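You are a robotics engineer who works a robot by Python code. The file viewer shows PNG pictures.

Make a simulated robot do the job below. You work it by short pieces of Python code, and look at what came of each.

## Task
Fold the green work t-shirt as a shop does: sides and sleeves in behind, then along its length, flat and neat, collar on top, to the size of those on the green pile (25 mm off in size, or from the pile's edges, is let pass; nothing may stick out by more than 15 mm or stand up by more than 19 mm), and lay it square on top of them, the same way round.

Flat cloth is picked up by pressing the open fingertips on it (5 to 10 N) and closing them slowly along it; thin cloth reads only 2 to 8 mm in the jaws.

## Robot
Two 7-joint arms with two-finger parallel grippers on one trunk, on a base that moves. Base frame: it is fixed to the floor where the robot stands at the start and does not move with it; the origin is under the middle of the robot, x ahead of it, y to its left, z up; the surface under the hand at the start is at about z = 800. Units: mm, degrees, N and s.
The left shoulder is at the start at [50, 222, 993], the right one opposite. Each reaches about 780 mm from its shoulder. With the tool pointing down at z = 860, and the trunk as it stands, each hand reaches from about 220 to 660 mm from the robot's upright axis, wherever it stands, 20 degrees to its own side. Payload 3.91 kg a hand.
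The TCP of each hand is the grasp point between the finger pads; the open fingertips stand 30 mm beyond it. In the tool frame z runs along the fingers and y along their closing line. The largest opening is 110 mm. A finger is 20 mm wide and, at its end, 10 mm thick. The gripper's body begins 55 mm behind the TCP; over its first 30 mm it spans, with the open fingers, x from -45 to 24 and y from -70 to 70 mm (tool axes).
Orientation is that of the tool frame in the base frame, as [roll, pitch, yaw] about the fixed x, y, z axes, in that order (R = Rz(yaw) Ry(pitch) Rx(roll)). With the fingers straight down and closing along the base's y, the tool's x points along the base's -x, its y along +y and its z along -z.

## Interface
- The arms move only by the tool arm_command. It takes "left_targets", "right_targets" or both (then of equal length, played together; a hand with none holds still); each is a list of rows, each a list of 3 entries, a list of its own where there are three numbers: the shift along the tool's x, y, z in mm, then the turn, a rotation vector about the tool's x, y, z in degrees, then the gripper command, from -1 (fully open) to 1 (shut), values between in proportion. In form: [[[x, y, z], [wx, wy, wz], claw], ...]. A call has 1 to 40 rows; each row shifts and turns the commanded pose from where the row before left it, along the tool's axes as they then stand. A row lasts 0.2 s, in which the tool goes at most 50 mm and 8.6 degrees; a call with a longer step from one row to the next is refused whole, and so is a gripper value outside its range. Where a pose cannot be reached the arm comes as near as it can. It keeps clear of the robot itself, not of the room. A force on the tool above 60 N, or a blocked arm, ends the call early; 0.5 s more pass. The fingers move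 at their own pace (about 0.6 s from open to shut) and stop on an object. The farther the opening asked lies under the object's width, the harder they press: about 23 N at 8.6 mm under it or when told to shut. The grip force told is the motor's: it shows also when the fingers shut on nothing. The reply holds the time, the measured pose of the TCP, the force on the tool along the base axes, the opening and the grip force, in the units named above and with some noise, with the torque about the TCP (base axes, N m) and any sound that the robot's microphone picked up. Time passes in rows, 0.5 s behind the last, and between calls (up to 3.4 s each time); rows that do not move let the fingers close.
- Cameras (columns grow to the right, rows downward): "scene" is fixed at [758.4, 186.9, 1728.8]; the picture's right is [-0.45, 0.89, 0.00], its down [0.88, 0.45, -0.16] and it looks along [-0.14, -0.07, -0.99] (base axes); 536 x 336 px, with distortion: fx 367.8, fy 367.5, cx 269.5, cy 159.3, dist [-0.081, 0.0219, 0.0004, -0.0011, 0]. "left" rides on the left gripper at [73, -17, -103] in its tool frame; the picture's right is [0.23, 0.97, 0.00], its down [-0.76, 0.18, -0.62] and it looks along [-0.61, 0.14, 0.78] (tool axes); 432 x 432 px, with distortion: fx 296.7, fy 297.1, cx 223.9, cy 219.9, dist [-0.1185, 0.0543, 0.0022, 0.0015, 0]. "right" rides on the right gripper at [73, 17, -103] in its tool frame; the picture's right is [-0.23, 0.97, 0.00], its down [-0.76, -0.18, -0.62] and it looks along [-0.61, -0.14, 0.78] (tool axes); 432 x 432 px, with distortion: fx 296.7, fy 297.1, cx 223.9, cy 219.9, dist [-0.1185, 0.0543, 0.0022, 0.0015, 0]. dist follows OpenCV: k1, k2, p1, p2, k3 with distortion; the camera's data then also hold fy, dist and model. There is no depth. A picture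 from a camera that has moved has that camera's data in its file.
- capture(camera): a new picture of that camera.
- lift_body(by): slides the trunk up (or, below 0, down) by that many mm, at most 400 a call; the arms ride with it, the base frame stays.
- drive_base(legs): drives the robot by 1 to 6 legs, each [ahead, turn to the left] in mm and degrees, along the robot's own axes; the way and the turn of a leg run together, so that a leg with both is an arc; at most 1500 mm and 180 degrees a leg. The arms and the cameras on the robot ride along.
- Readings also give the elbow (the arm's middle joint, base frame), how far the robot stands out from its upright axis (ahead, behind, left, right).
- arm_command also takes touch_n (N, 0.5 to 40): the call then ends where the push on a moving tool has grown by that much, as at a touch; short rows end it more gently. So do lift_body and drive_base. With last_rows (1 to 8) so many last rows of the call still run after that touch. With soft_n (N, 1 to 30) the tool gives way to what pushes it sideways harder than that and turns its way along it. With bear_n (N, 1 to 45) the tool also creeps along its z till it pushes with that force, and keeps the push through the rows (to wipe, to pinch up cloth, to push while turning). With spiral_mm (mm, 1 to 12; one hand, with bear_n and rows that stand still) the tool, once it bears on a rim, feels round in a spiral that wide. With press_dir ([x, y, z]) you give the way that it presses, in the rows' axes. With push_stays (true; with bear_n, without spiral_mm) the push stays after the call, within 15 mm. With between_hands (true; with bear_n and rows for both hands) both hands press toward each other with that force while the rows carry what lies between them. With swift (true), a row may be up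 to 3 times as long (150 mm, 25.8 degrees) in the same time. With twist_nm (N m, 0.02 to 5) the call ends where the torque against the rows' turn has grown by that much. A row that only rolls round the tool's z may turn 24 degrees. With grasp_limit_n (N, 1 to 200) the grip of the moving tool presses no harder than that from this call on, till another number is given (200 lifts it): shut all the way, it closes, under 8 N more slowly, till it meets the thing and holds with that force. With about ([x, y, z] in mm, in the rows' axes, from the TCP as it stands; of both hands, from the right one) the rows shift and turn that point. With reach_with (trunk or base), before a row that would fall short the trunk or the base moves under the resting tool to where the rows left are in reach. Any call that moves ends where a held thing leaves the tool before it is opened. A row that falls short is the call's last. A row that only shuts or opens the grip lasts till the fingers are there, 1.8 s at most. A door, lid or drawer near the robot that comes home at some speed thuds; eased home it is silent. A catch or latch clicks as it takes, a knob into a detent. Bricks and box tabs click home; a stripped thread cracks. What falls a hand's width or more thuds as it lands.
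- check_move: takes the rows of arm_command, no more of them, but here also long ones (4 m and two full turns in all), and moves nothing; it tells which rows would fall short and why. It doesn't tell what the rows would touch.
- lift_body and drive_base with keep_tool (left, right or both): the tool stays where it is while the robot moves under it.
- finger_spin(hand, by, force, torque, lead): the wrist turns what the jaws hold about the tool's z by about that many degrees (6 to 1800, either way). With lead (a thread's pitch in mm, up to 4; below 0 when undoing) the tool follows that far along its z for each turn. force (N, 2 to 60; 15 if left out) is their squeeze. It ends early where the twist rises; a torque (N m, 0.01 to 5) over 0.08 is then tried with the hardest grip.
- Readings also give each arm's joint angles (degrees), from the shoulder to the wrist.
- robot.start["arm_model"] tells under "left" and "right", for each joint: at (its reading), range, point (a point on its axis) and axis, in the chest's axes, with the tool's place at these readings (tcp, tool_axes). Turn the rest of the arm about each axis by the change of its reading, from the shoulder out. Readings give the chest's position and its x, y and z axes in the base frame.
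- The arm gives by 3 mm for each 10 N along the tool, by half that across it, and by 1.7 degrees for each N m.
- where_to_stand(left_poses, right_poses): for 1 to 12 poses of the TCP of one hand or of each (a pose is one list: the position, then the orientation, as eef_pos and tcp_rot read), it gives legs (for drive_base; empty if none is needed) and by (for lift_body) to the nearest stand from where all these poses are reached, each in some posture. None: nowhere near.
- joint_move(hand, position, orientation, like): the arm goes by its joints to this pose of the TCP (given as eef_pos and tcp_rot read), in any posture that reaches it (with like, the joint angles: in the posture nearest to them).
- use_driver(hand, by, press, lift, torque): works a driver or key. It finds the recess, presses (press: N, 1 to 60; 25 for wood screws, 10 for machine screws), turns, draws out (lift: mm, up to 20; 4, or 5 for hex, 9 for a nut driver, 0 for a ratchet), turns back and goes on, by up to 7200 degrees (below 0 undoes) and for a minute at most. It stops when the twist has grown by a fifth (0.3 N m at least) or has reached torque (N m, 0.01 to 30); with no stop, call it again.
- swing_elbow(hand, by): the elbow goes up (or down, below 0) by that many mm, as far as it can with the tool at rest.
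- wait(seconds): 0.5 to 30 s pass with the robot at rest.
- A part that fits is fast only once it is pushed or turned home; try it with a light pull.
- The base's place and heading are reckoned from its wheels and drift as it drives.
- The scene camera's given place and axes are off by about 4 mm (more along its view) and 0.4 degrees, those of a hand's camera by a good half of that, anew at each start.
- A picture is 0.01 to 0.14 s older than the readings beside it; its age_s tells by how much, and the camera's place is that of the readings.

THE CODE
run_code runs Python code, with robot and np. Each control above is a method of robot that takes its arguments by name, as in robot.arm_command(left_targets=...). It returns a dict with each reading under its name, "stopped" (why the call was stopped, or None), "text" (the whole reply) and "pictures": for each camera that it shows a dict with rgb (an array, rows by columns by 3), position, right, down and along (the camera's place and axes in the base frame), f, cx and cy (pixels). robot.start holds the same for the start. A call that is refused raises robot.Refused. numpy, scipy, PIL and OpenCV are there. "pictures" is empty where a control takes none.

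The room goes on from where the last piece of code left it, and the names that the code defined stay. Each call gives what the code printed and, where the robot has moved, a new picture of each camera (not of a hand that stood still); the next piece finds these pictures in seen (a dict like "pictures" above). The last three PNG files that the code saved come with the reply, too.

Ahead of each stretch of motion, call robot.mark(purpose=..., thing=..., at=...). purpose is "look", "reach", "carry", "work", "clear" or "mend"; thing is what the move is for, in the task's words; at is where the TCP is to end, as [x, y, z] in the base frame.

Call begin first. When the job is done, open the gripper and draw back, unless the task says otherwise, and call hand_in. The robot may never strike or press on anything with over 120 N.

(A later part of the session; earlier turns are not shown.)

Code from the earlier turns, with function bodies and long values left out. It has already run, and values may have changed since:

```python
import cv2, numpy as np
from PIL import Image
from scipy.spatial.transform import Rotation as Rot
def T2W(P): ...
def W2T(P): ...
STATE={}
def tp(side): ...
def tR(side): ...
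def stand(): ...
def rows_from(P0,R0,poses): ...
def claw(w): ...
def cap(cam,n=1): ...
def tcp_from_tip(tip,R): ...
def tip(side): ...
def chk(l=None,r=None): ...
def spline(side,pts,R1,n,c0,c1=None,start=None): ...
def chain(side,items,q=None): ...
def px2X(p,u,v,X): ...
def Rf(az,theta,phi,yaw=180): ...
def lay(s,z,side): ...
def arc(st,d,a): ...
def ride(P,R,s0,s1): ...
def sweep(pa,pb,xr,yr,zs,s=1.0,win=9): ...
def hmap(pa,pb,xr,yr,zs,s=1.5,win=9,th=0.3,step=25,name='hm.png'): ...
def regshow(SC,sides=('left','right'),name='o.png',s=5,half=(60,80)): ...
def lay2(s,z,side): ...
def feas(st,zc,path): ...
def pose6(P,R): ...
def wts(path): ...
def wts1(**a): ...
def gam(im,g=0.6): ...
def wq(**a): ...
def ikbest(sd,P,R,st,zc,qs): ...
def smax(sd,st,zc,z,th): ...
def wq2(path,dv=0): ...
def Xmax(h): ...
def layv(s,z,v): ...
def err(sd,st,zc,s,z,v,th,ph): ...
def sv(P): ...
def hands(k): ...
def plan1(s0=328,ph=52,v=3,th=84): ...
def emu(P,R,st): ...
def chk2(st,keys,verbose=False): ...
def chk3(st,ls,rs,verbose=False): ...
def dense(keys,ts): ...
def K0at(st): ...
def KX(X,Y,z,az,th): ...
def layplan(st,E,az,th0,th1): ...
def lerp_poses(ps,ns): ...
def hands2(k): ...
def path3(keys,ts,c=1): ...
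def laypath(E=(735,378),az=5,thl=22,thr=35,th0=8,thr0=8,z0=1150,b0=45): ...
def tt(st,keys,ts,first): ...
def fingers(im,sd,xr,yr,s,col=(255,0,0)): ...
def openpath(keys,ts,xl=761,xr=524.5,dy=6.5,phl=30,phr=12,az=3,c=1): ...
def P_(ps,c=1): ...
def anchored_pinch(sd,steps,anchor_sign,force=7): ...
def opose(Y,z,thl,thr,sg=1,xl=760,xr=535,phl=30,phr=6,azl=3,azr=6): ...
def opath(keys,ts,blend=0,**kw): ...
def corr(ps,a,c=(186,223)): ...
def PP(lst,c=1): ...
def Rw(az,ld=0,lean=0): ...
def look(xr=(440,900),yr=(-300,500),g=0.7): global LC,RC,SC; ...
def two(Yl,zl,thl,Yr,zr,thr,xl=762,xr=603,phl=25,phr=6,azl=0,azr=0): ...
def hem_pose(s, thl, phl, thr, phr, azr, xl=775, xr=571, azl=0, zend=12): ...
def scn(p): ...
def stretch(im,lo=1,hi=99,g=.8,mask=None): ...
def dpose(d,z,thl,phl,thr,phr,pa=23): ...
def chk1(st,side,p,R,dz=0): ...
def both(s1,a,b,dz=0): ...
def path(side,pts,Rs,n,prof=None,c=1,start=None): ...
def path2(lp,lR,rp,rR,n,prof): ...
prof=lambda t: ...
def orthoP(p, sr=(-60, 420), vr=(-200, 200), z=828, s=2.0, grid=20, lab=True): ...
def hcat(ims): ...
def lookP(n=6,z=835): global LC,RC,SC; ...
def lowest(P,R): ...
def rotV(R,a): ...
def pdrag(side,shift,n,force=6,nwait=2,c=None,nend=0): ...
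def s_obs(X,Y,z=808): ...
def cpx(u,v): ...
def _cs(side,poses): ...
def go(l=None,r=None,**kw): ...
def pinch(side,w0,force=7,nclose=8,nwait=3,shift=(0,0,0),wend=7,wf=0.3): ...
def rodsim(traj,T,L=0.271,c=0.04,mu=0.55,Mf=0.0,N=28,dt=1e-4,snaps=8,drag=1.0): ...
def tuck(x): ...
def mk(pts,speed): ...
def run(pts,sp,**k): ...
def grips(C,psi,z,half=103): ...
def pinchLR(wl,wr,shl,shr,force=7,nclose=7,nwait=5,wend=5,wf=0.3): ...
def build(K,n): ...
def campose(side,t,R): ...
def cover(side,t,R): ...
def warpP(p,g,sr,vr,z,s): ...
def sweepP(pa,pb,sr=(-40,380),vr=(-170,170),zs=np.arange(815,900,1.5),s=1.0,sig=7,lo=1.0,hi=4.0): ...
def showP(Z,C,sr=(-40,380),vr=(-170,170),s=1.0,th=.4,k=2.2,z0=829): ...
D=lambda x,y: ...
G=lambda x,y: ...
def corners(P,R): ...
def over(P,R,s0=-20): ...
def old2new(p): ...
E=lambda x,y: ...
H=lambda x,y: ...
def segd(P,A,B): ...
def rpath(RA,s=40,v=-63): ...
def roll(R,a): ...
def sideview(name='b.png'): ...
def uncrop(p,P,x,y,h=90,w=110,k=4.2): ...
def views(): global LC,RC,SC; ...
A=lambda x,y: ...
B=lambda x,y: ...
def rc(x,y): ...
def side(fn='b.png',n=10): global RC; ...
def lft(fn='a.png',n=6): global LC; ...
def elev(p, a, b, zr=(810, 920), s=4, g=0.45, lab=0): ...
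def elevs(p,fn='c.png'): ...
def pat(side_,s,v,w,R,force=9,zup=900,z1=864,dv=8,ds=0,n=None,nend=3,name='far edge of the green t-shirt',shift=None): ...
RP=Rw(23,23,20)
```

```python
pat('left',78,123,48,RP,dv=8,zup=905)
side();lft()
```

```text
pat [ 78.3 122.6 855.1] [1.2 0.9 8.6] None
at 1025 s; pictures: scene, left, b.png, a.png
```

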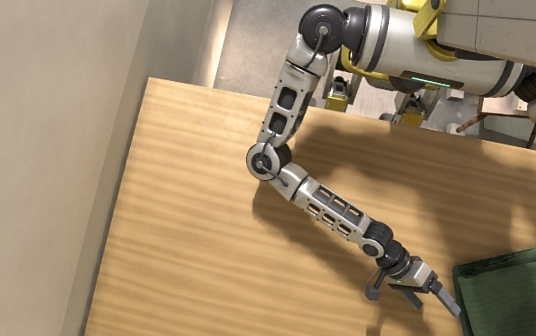

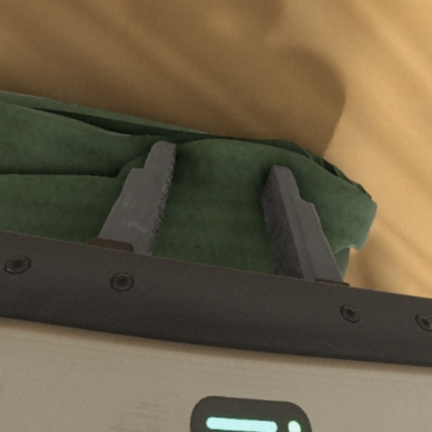

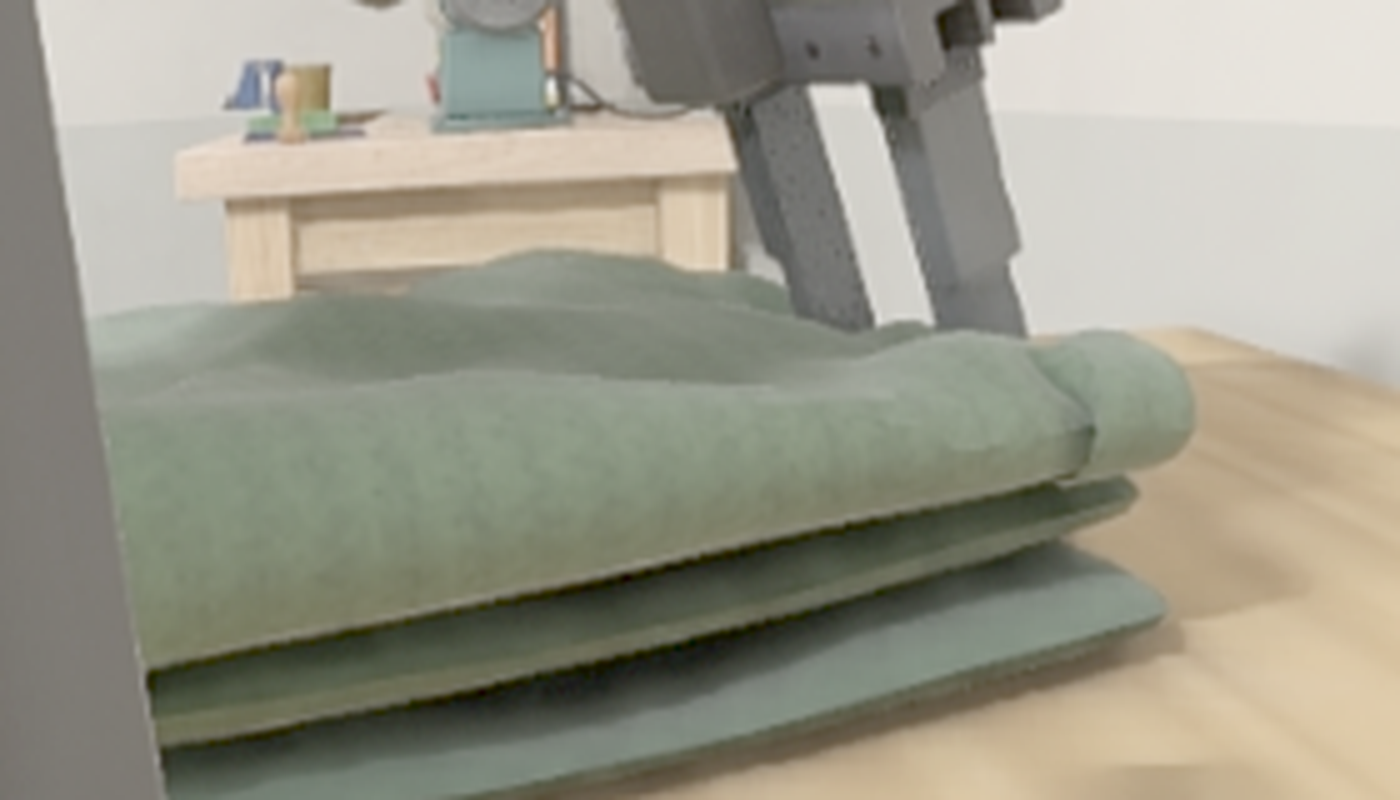

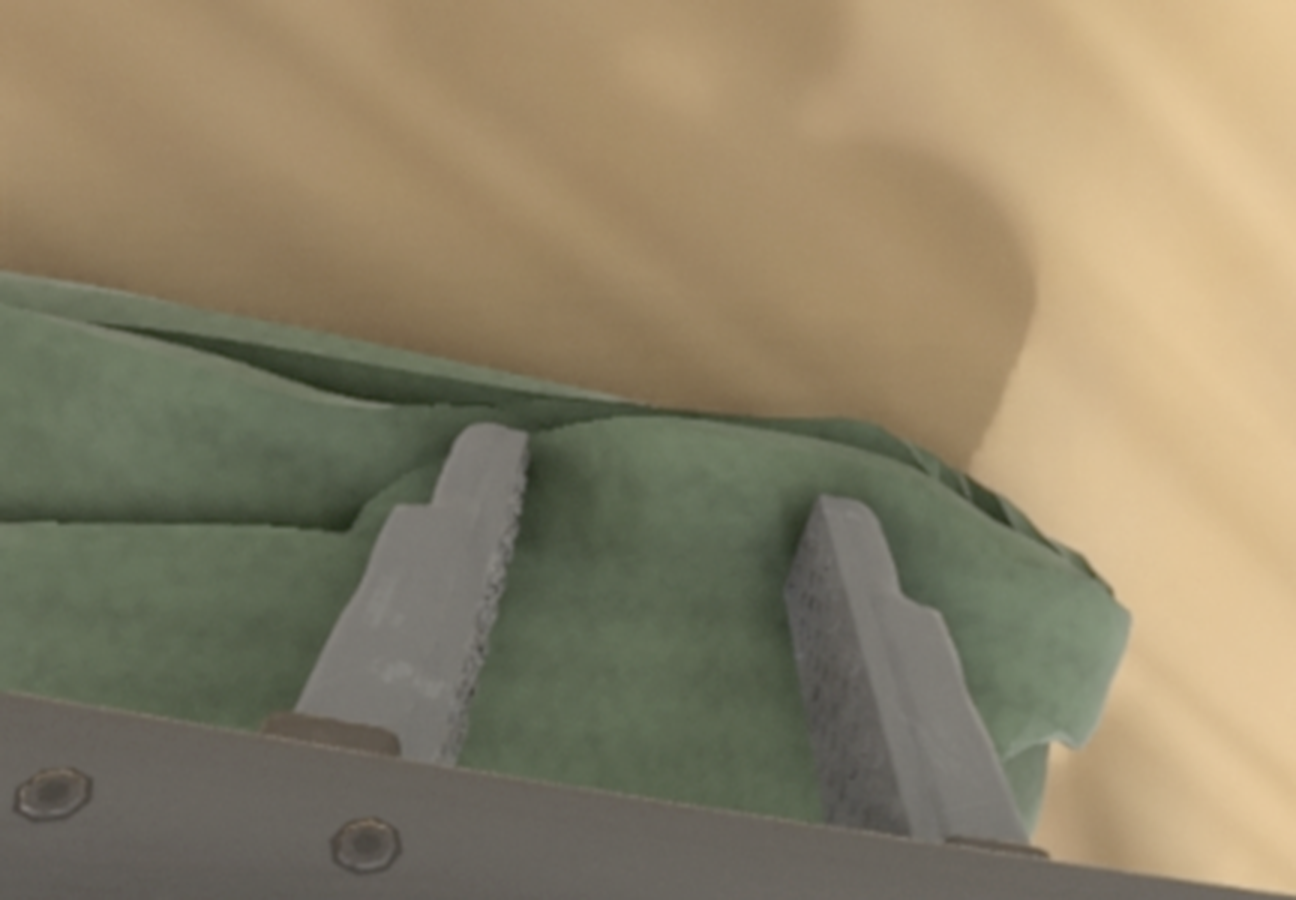

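```python
for s,v in [(14,90),(14,20),(14,-40),(14,-100)]:
    print(s,v,[((az,ld,l),chk1(stand(),'left',layv(s,853,v),Rw(az,ld,l))[0]) for az,ld,l in[(113,23,0),(113,23,8),(113,-67,20),(-67,-67,20),(-67,23,0),(-67,23,8),(23,23,8),(23,23,15)]])
```

```text
14 90 [((113, 23, 0), 44.0), ((113, 23, 8), 19.0), ((113, -67, 20), 43.0), ((-67, -67, 20), 44.0), ((-67, 23, 0), 54.0), ((-67, 23, 8), 53.0), ((23, 23, 8), 16.0), ((23, 23, 15), 0)]
14 20 [((113, 23, 0), 0), ((113, 23, 8), 0), ((113, -67, 20), 0), ((-67, -67, 20), 74.0), ((-67, 23, 0), 81.0), ((-67, 23, 8), 78.0), ((23, 23, 8), 0), ((23, 23, 15), 0)]
14 -40 [((113, 23, 0), 0), ((113, 23, 8), 0), ((113, -67, 20), 0), ((-67, -67, 20), 102.0), ((-67, 23, 0), 106.0), ((-67, 23, 8), 99.0), ((23, 23, 8), 0), ((23, 23, 15), 0)]
14 -100 [((113, 23, 0), 0), ((113, 23, 8), 0), ((113, -67, 20), 0), ((-67, -67, 20), 120.0), ((-67, 23, 0), 122.0), ((-67, 23, 8), 107.0), ((23, 23, 8), 0), ((23, 23, 15), 0)]
at 1025 s; pictures: scene
```

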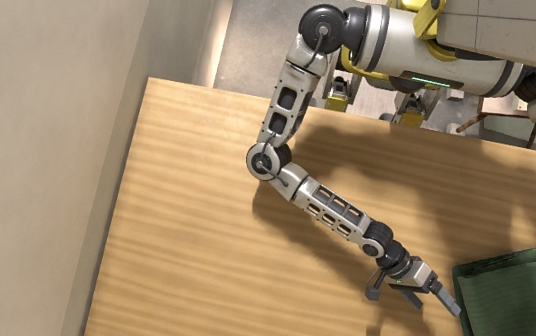

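```python
pat('left',20,108,8,RP,dv=4,ds=-4,zup=900,name='cross fold of the green t-shirt')
side();lft()
```

```text
pat [ 19.7 108.6 853.2] [0.2 0.3 9.2] None
at 1030 s; pictures: scene, left, b.png, a.png
```

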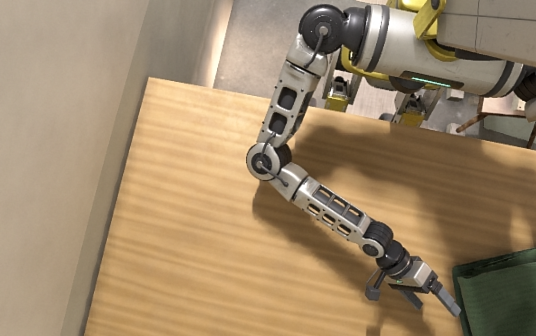

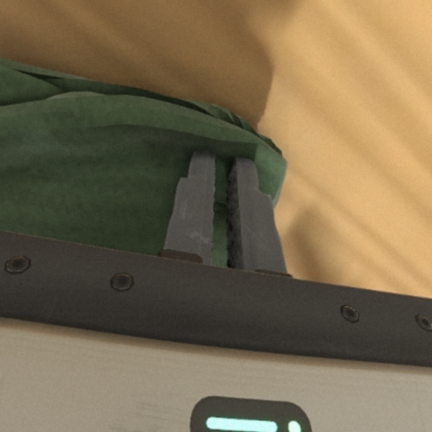

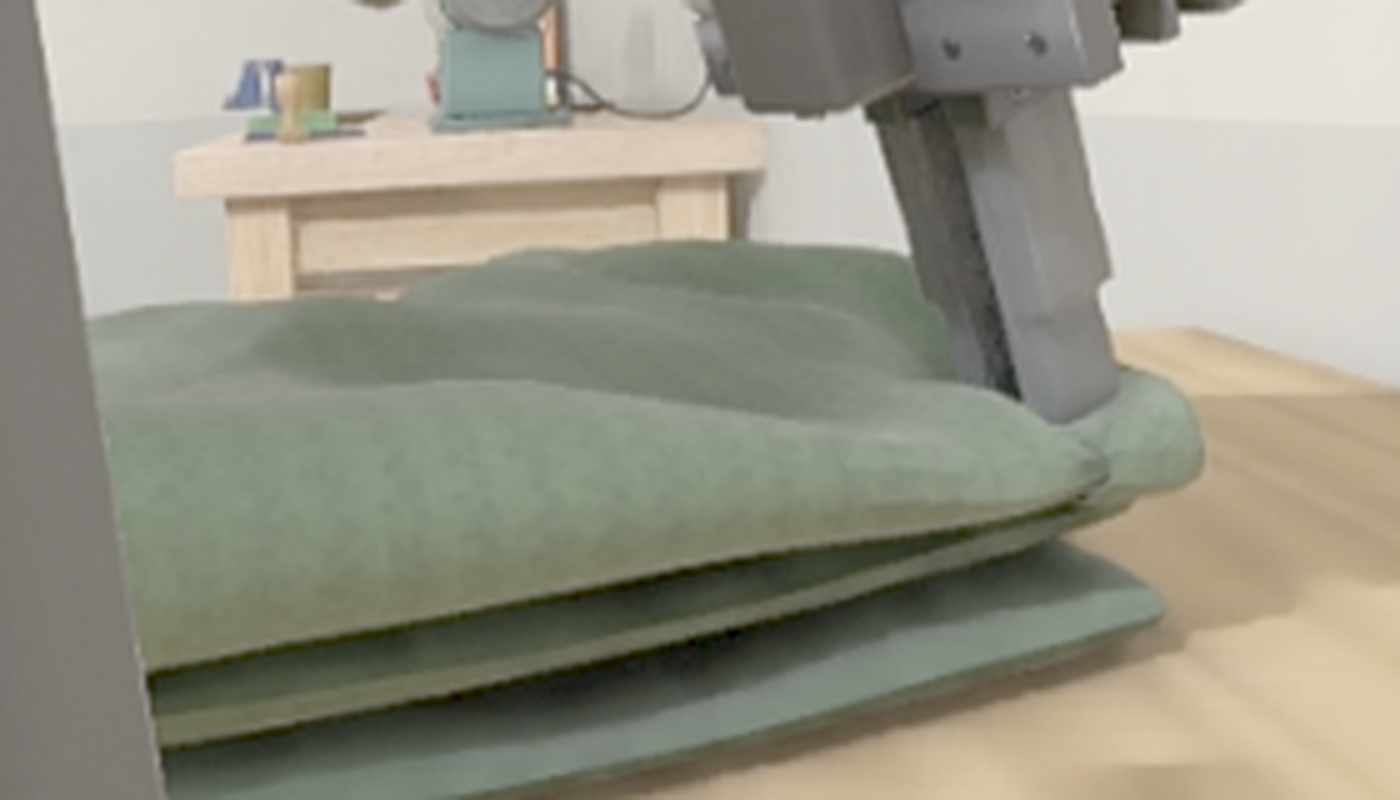

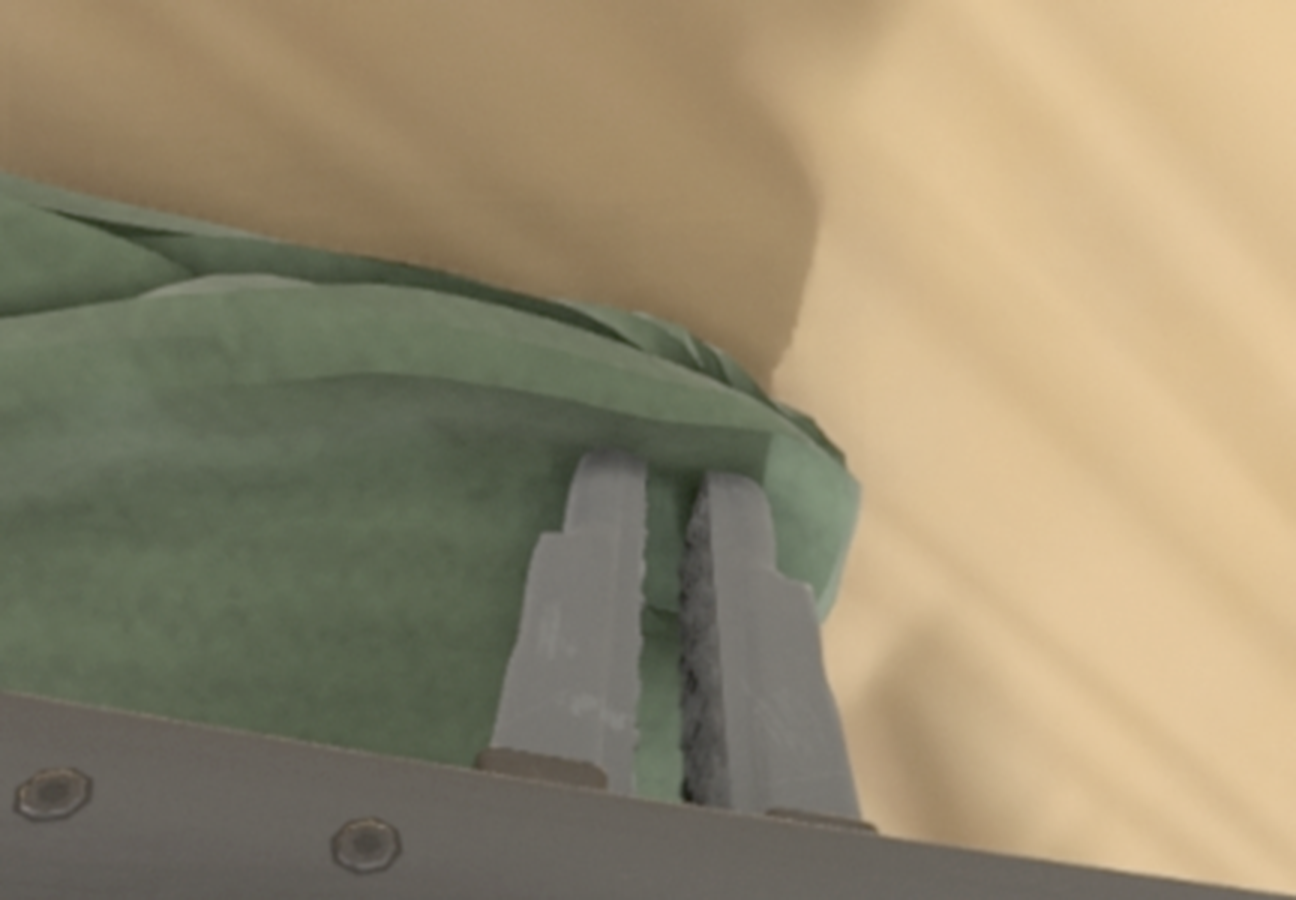

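```python
RF=Rw(113,23,3)
pat('left',14,18,32,RF,dv=0,ds=-5,zup=905,name='cross fold of the green t-shirt',z1=860)
side();lft()
```

```text
pat [ 14.8  17.3 844.2] [0.3 1.1 9.1] None
at 1035 s; pictures: scene, left, b.png, a.png
```

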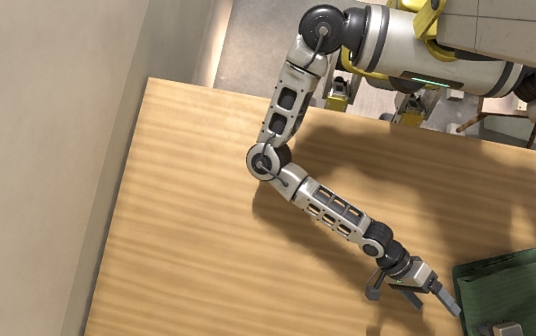

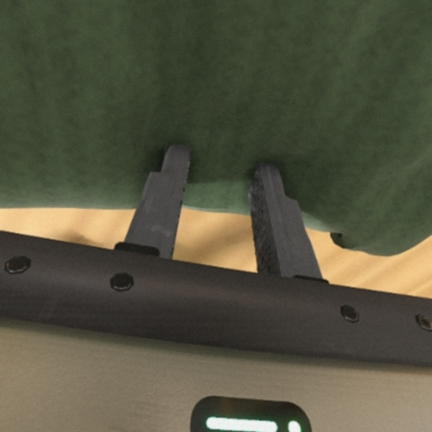

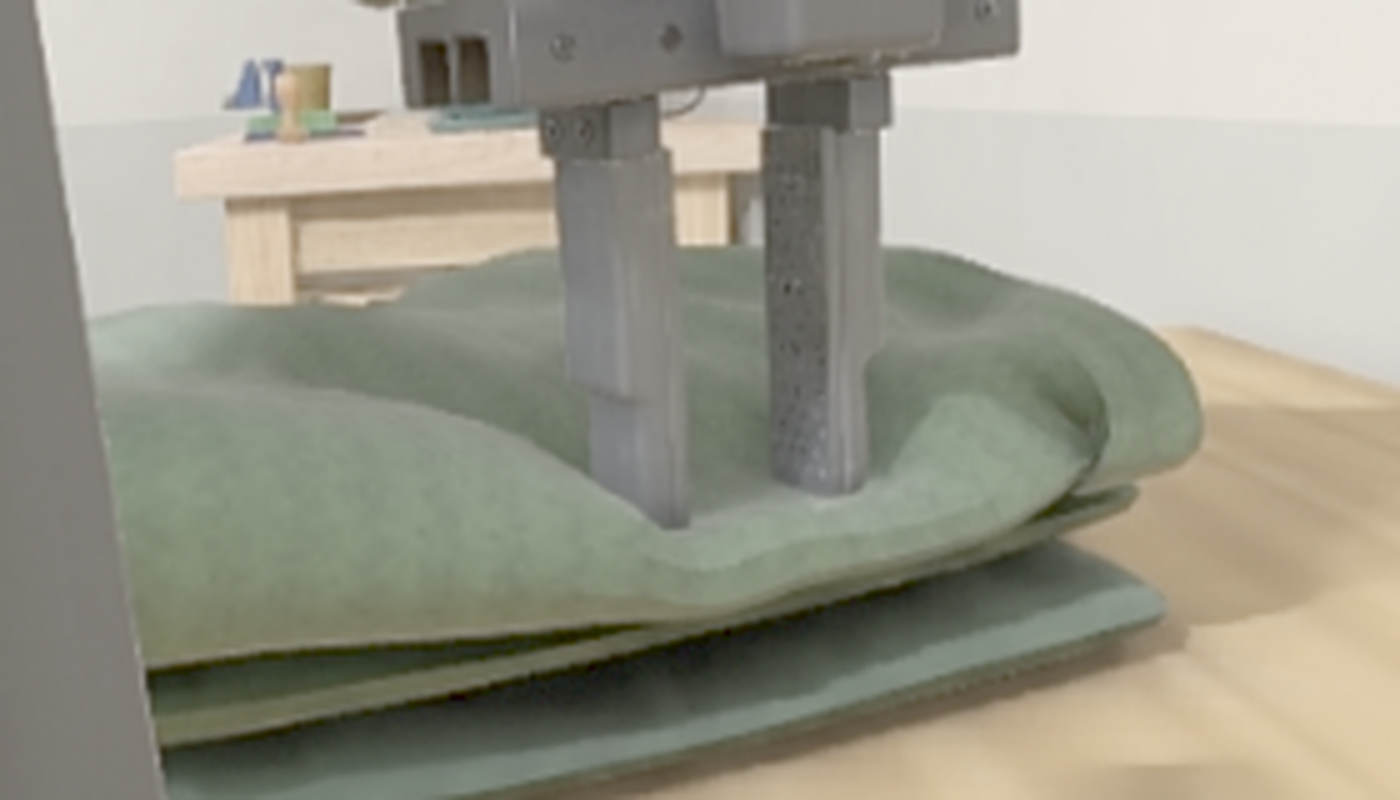

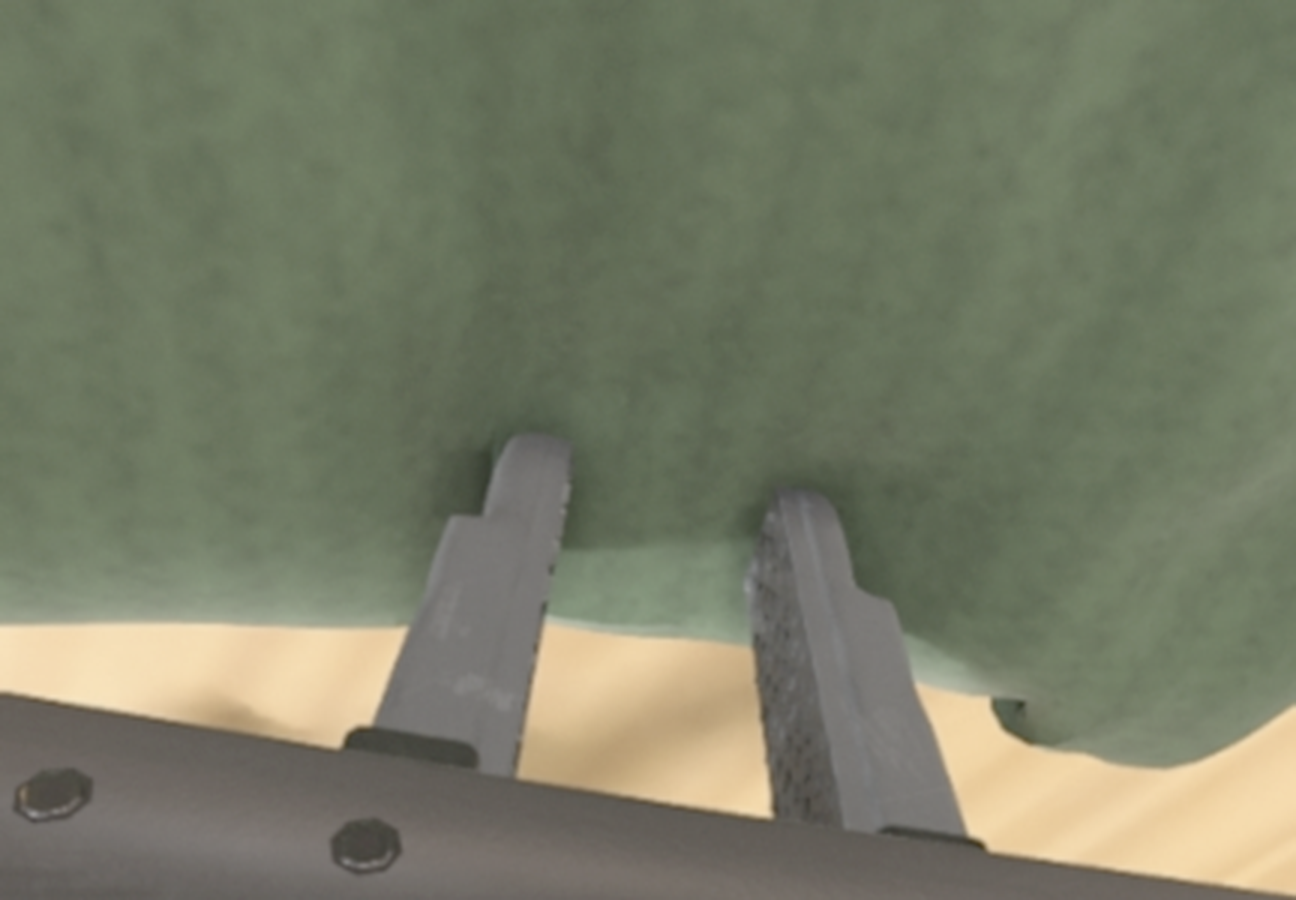

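```python
RF=Rw(113,23,0)
pat('left',11,-54,30,RF,dv=0,ds=-6,zup=895,name='cross fold of the green t-shirt',z1=858)
side();lft()
```

```text
pat [ 10.7 -53.7 848.7] [0.9 2.5 9.4] None
at 1040 s; pictures: scene, left, b.png, a.png
```

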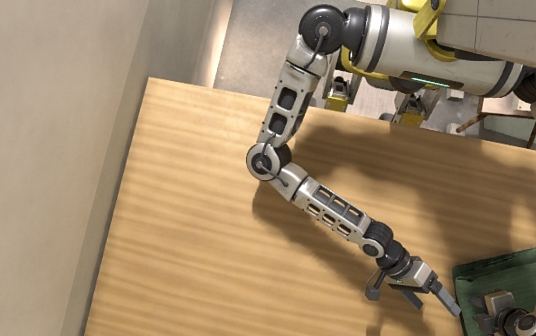

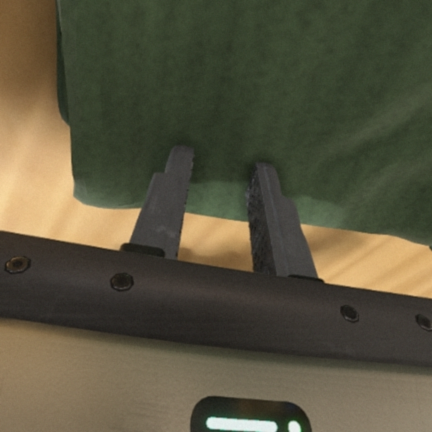

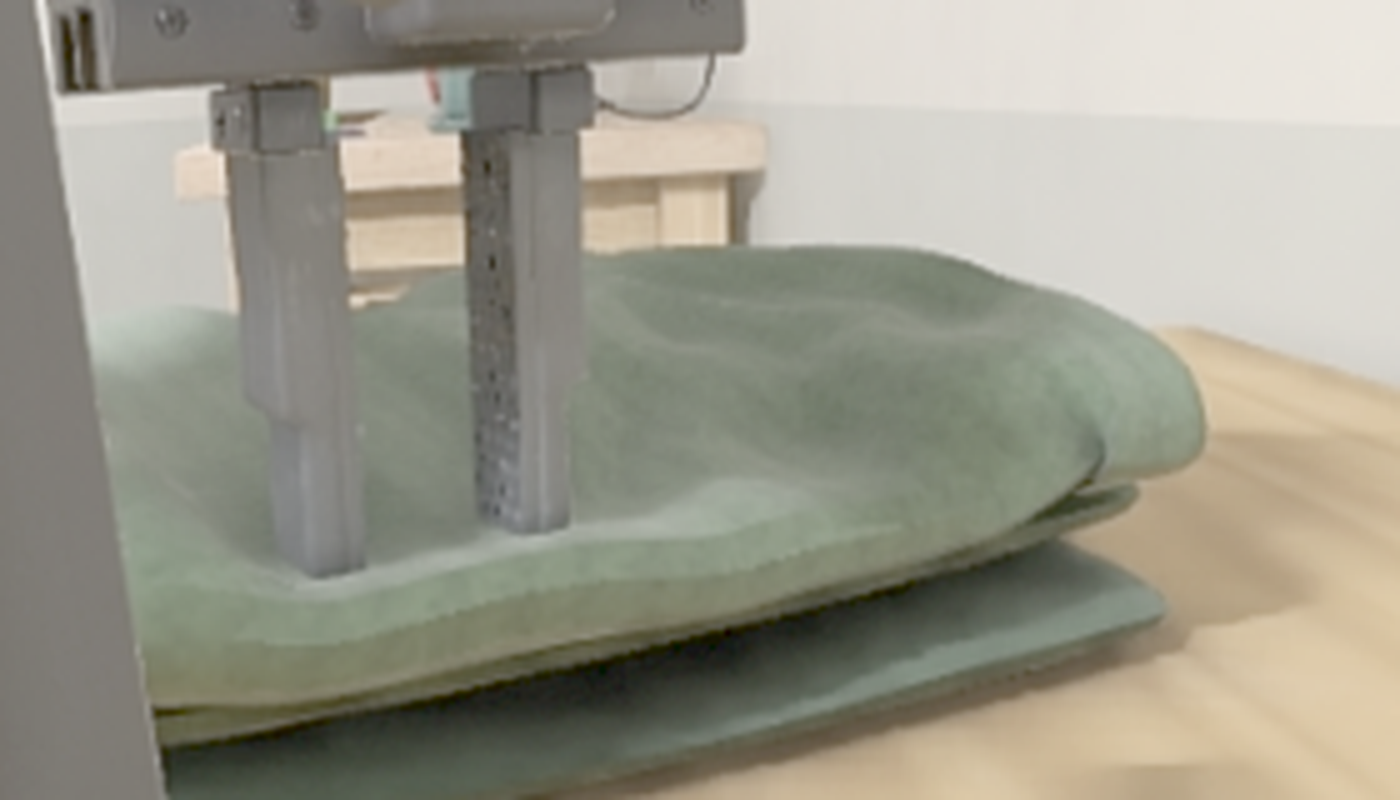

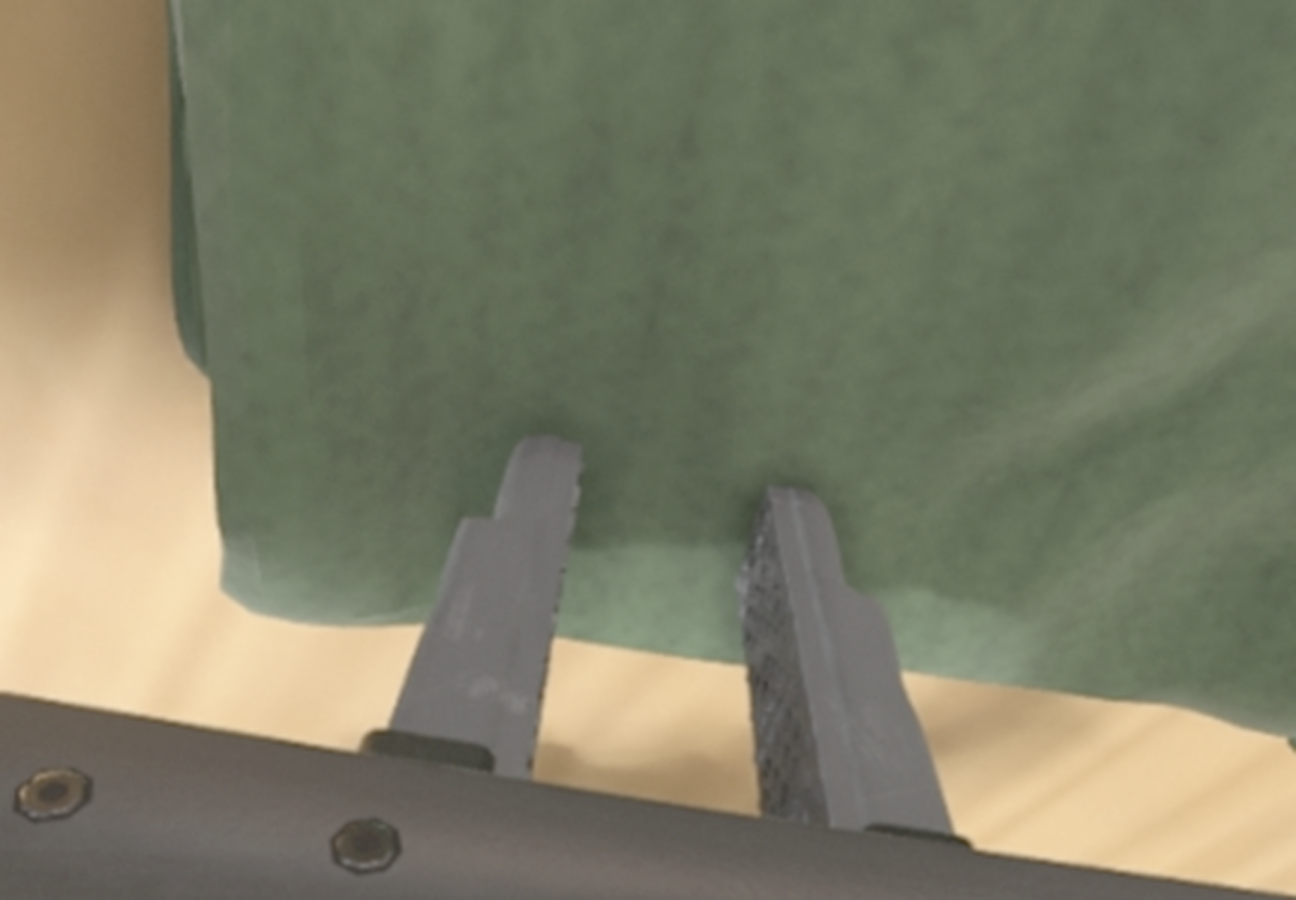

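```python
pat('left',11,-108,16,RF,dv=0,ds=-7,zup=895,name='cross fold of the green t-shirt',z1=858)
side();lft()
```

```text
pat [  10.9 -108.7  848.2] [-0.9  1.1  8.2] None
at 1044 s; pictures: scene, left, b.png, a.png
```

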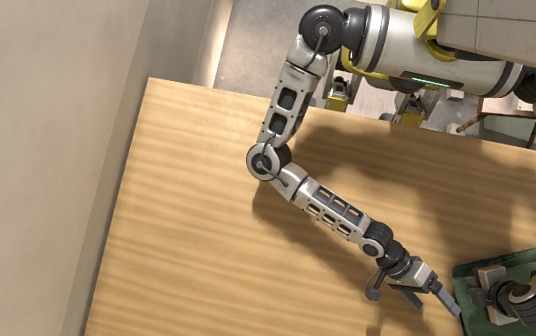

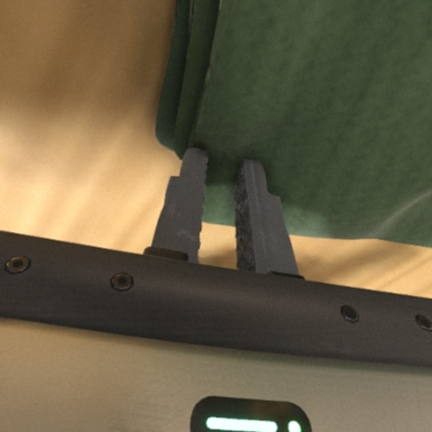

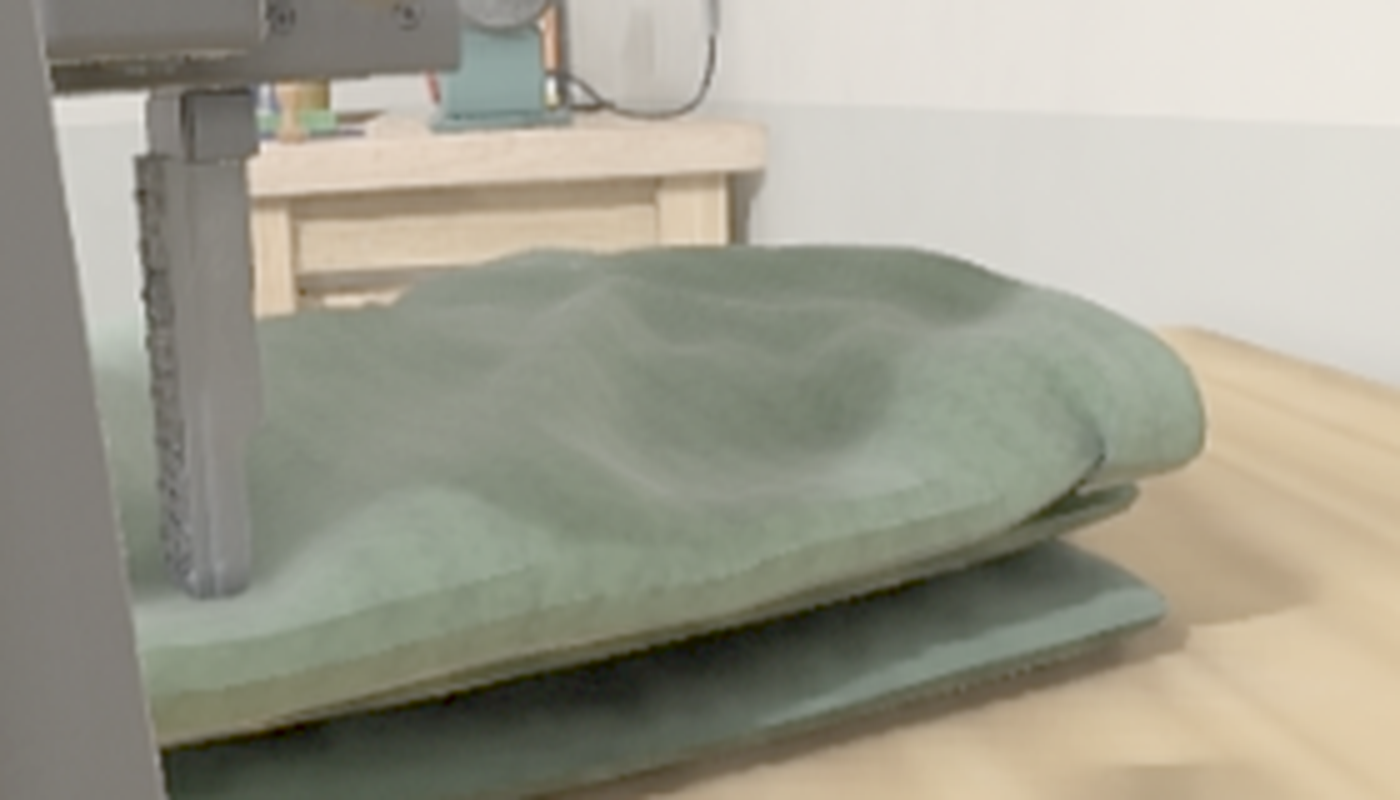

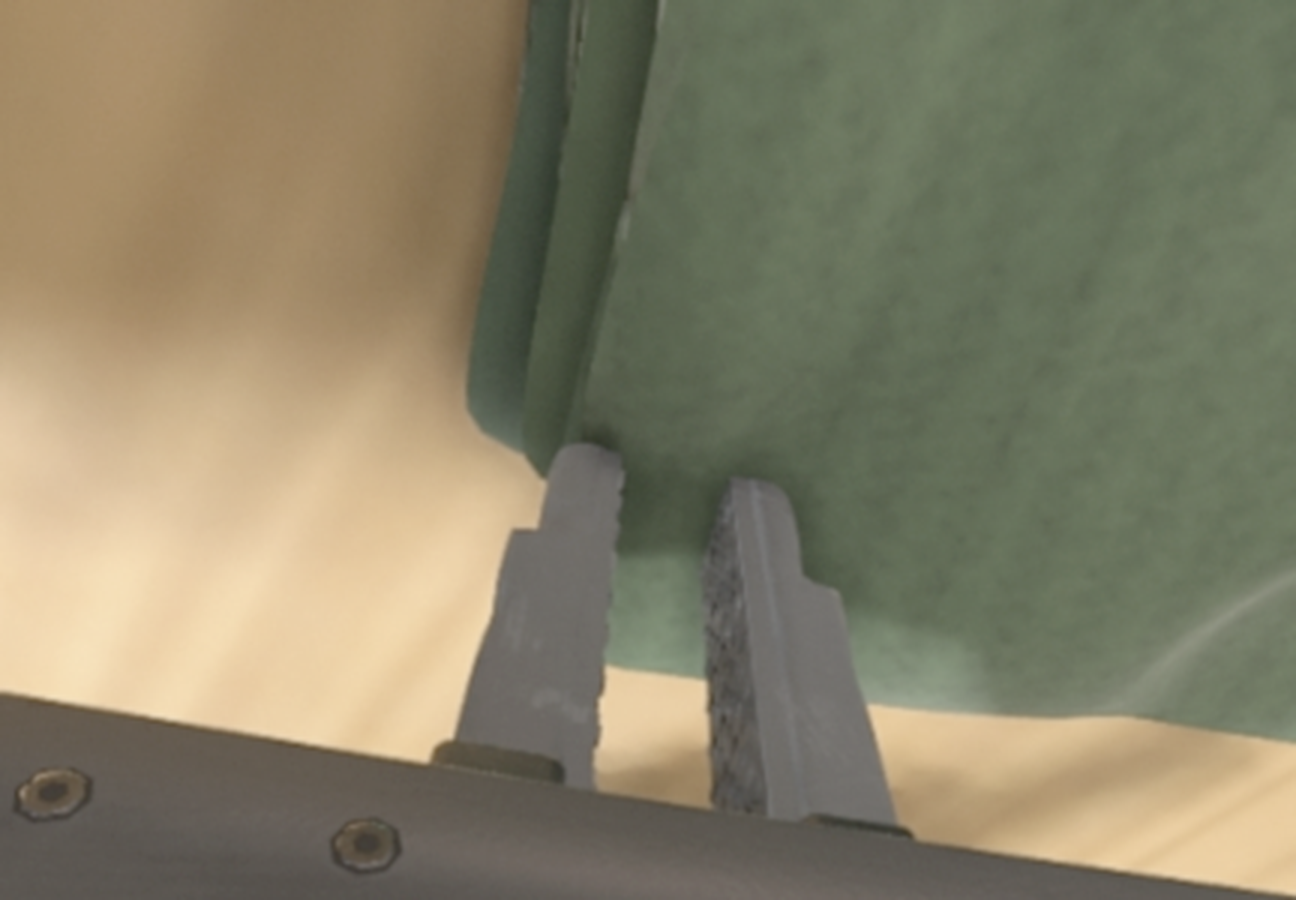

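```python
RL=Rw(24,24,42);T1=layv(120,1010,-85)
robot.mark(purpose='look',thing='green t-shirt on the pile',at=T2W(tcp_from_tip(layv(205,1015,-85),RL)).tolist())
L=spline('left',[layv(14,890,-108),layv(55,965,-100),T1],RL,20,claw(16),claw(108))
if chk(L): o=go(L)
LA=cap('left',20)
L=spline('left',[layv(205,1015,-85)],RL,5,claw(108))
if chk(L): o=go(L)
LB=cap('left',20);LC=LB
Image.fromarray(np.hstack([gam(LA['rgb'][:300],.6),gam(LB['rgb'][:300],.6)])).resize((1728,600),Image.LANCZOS).save('a.png')
Z,C=sweepP(LA,LB,zs=np.arange(825,905,1.),sig=6)
Image.fromarray(showP(Z,C,k=3,z0=839,th=.35)).save('c.png')
RC=cap('right',20);elevs(RC,'b.png')
```

```text
L (np.float64(12.2), np.float64(5.79))
every row is in reach
stopped: None t 1048.0
  left [ 801.6  558.  1028.1] F [ 1.5 -1.7 -1. ] w 107.6 gf 0.1 elb [ 504.  722. 1108.] q [ 109.   74.  -90.  126.   64.  -91. -106.]
  right [886.3 344.7 901.6] F [-5.3  0.8  0.3] w 98.7 gf 0.0 elb [645. -62. 917.] q [  56.   14.  -72.   89. -157.   22.  106.]
  stand [353.5 220.3  -0.9] chest [277.5, 310.1, 1075.7]
L (np.float64(20.3), np.float64(0.09))
every row is in reach
stopped: None t 1049.5
  left [ 767.8  635.7 1037.5] F [ 2.6 -1.9 -0.5] w 107.6 gf 0.0 elb [ 427.  739. 1083.] q [ 110.   90.  -86.  126.   68.  -87. -123.]
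  right [886.3 344.7 901.6] F [-5.1  1.6  0.4] w 98.7 gf 0.1 elb [645. -62. 917.] q [  56.   14.  -72.   89. -157.   22.  106.]
  stand [353.5 220.3  -0.9] chest [277.5, 310.0, 1075.7]
at 1049 s; pictures: scene, left, a.png, c.png, b.png
```

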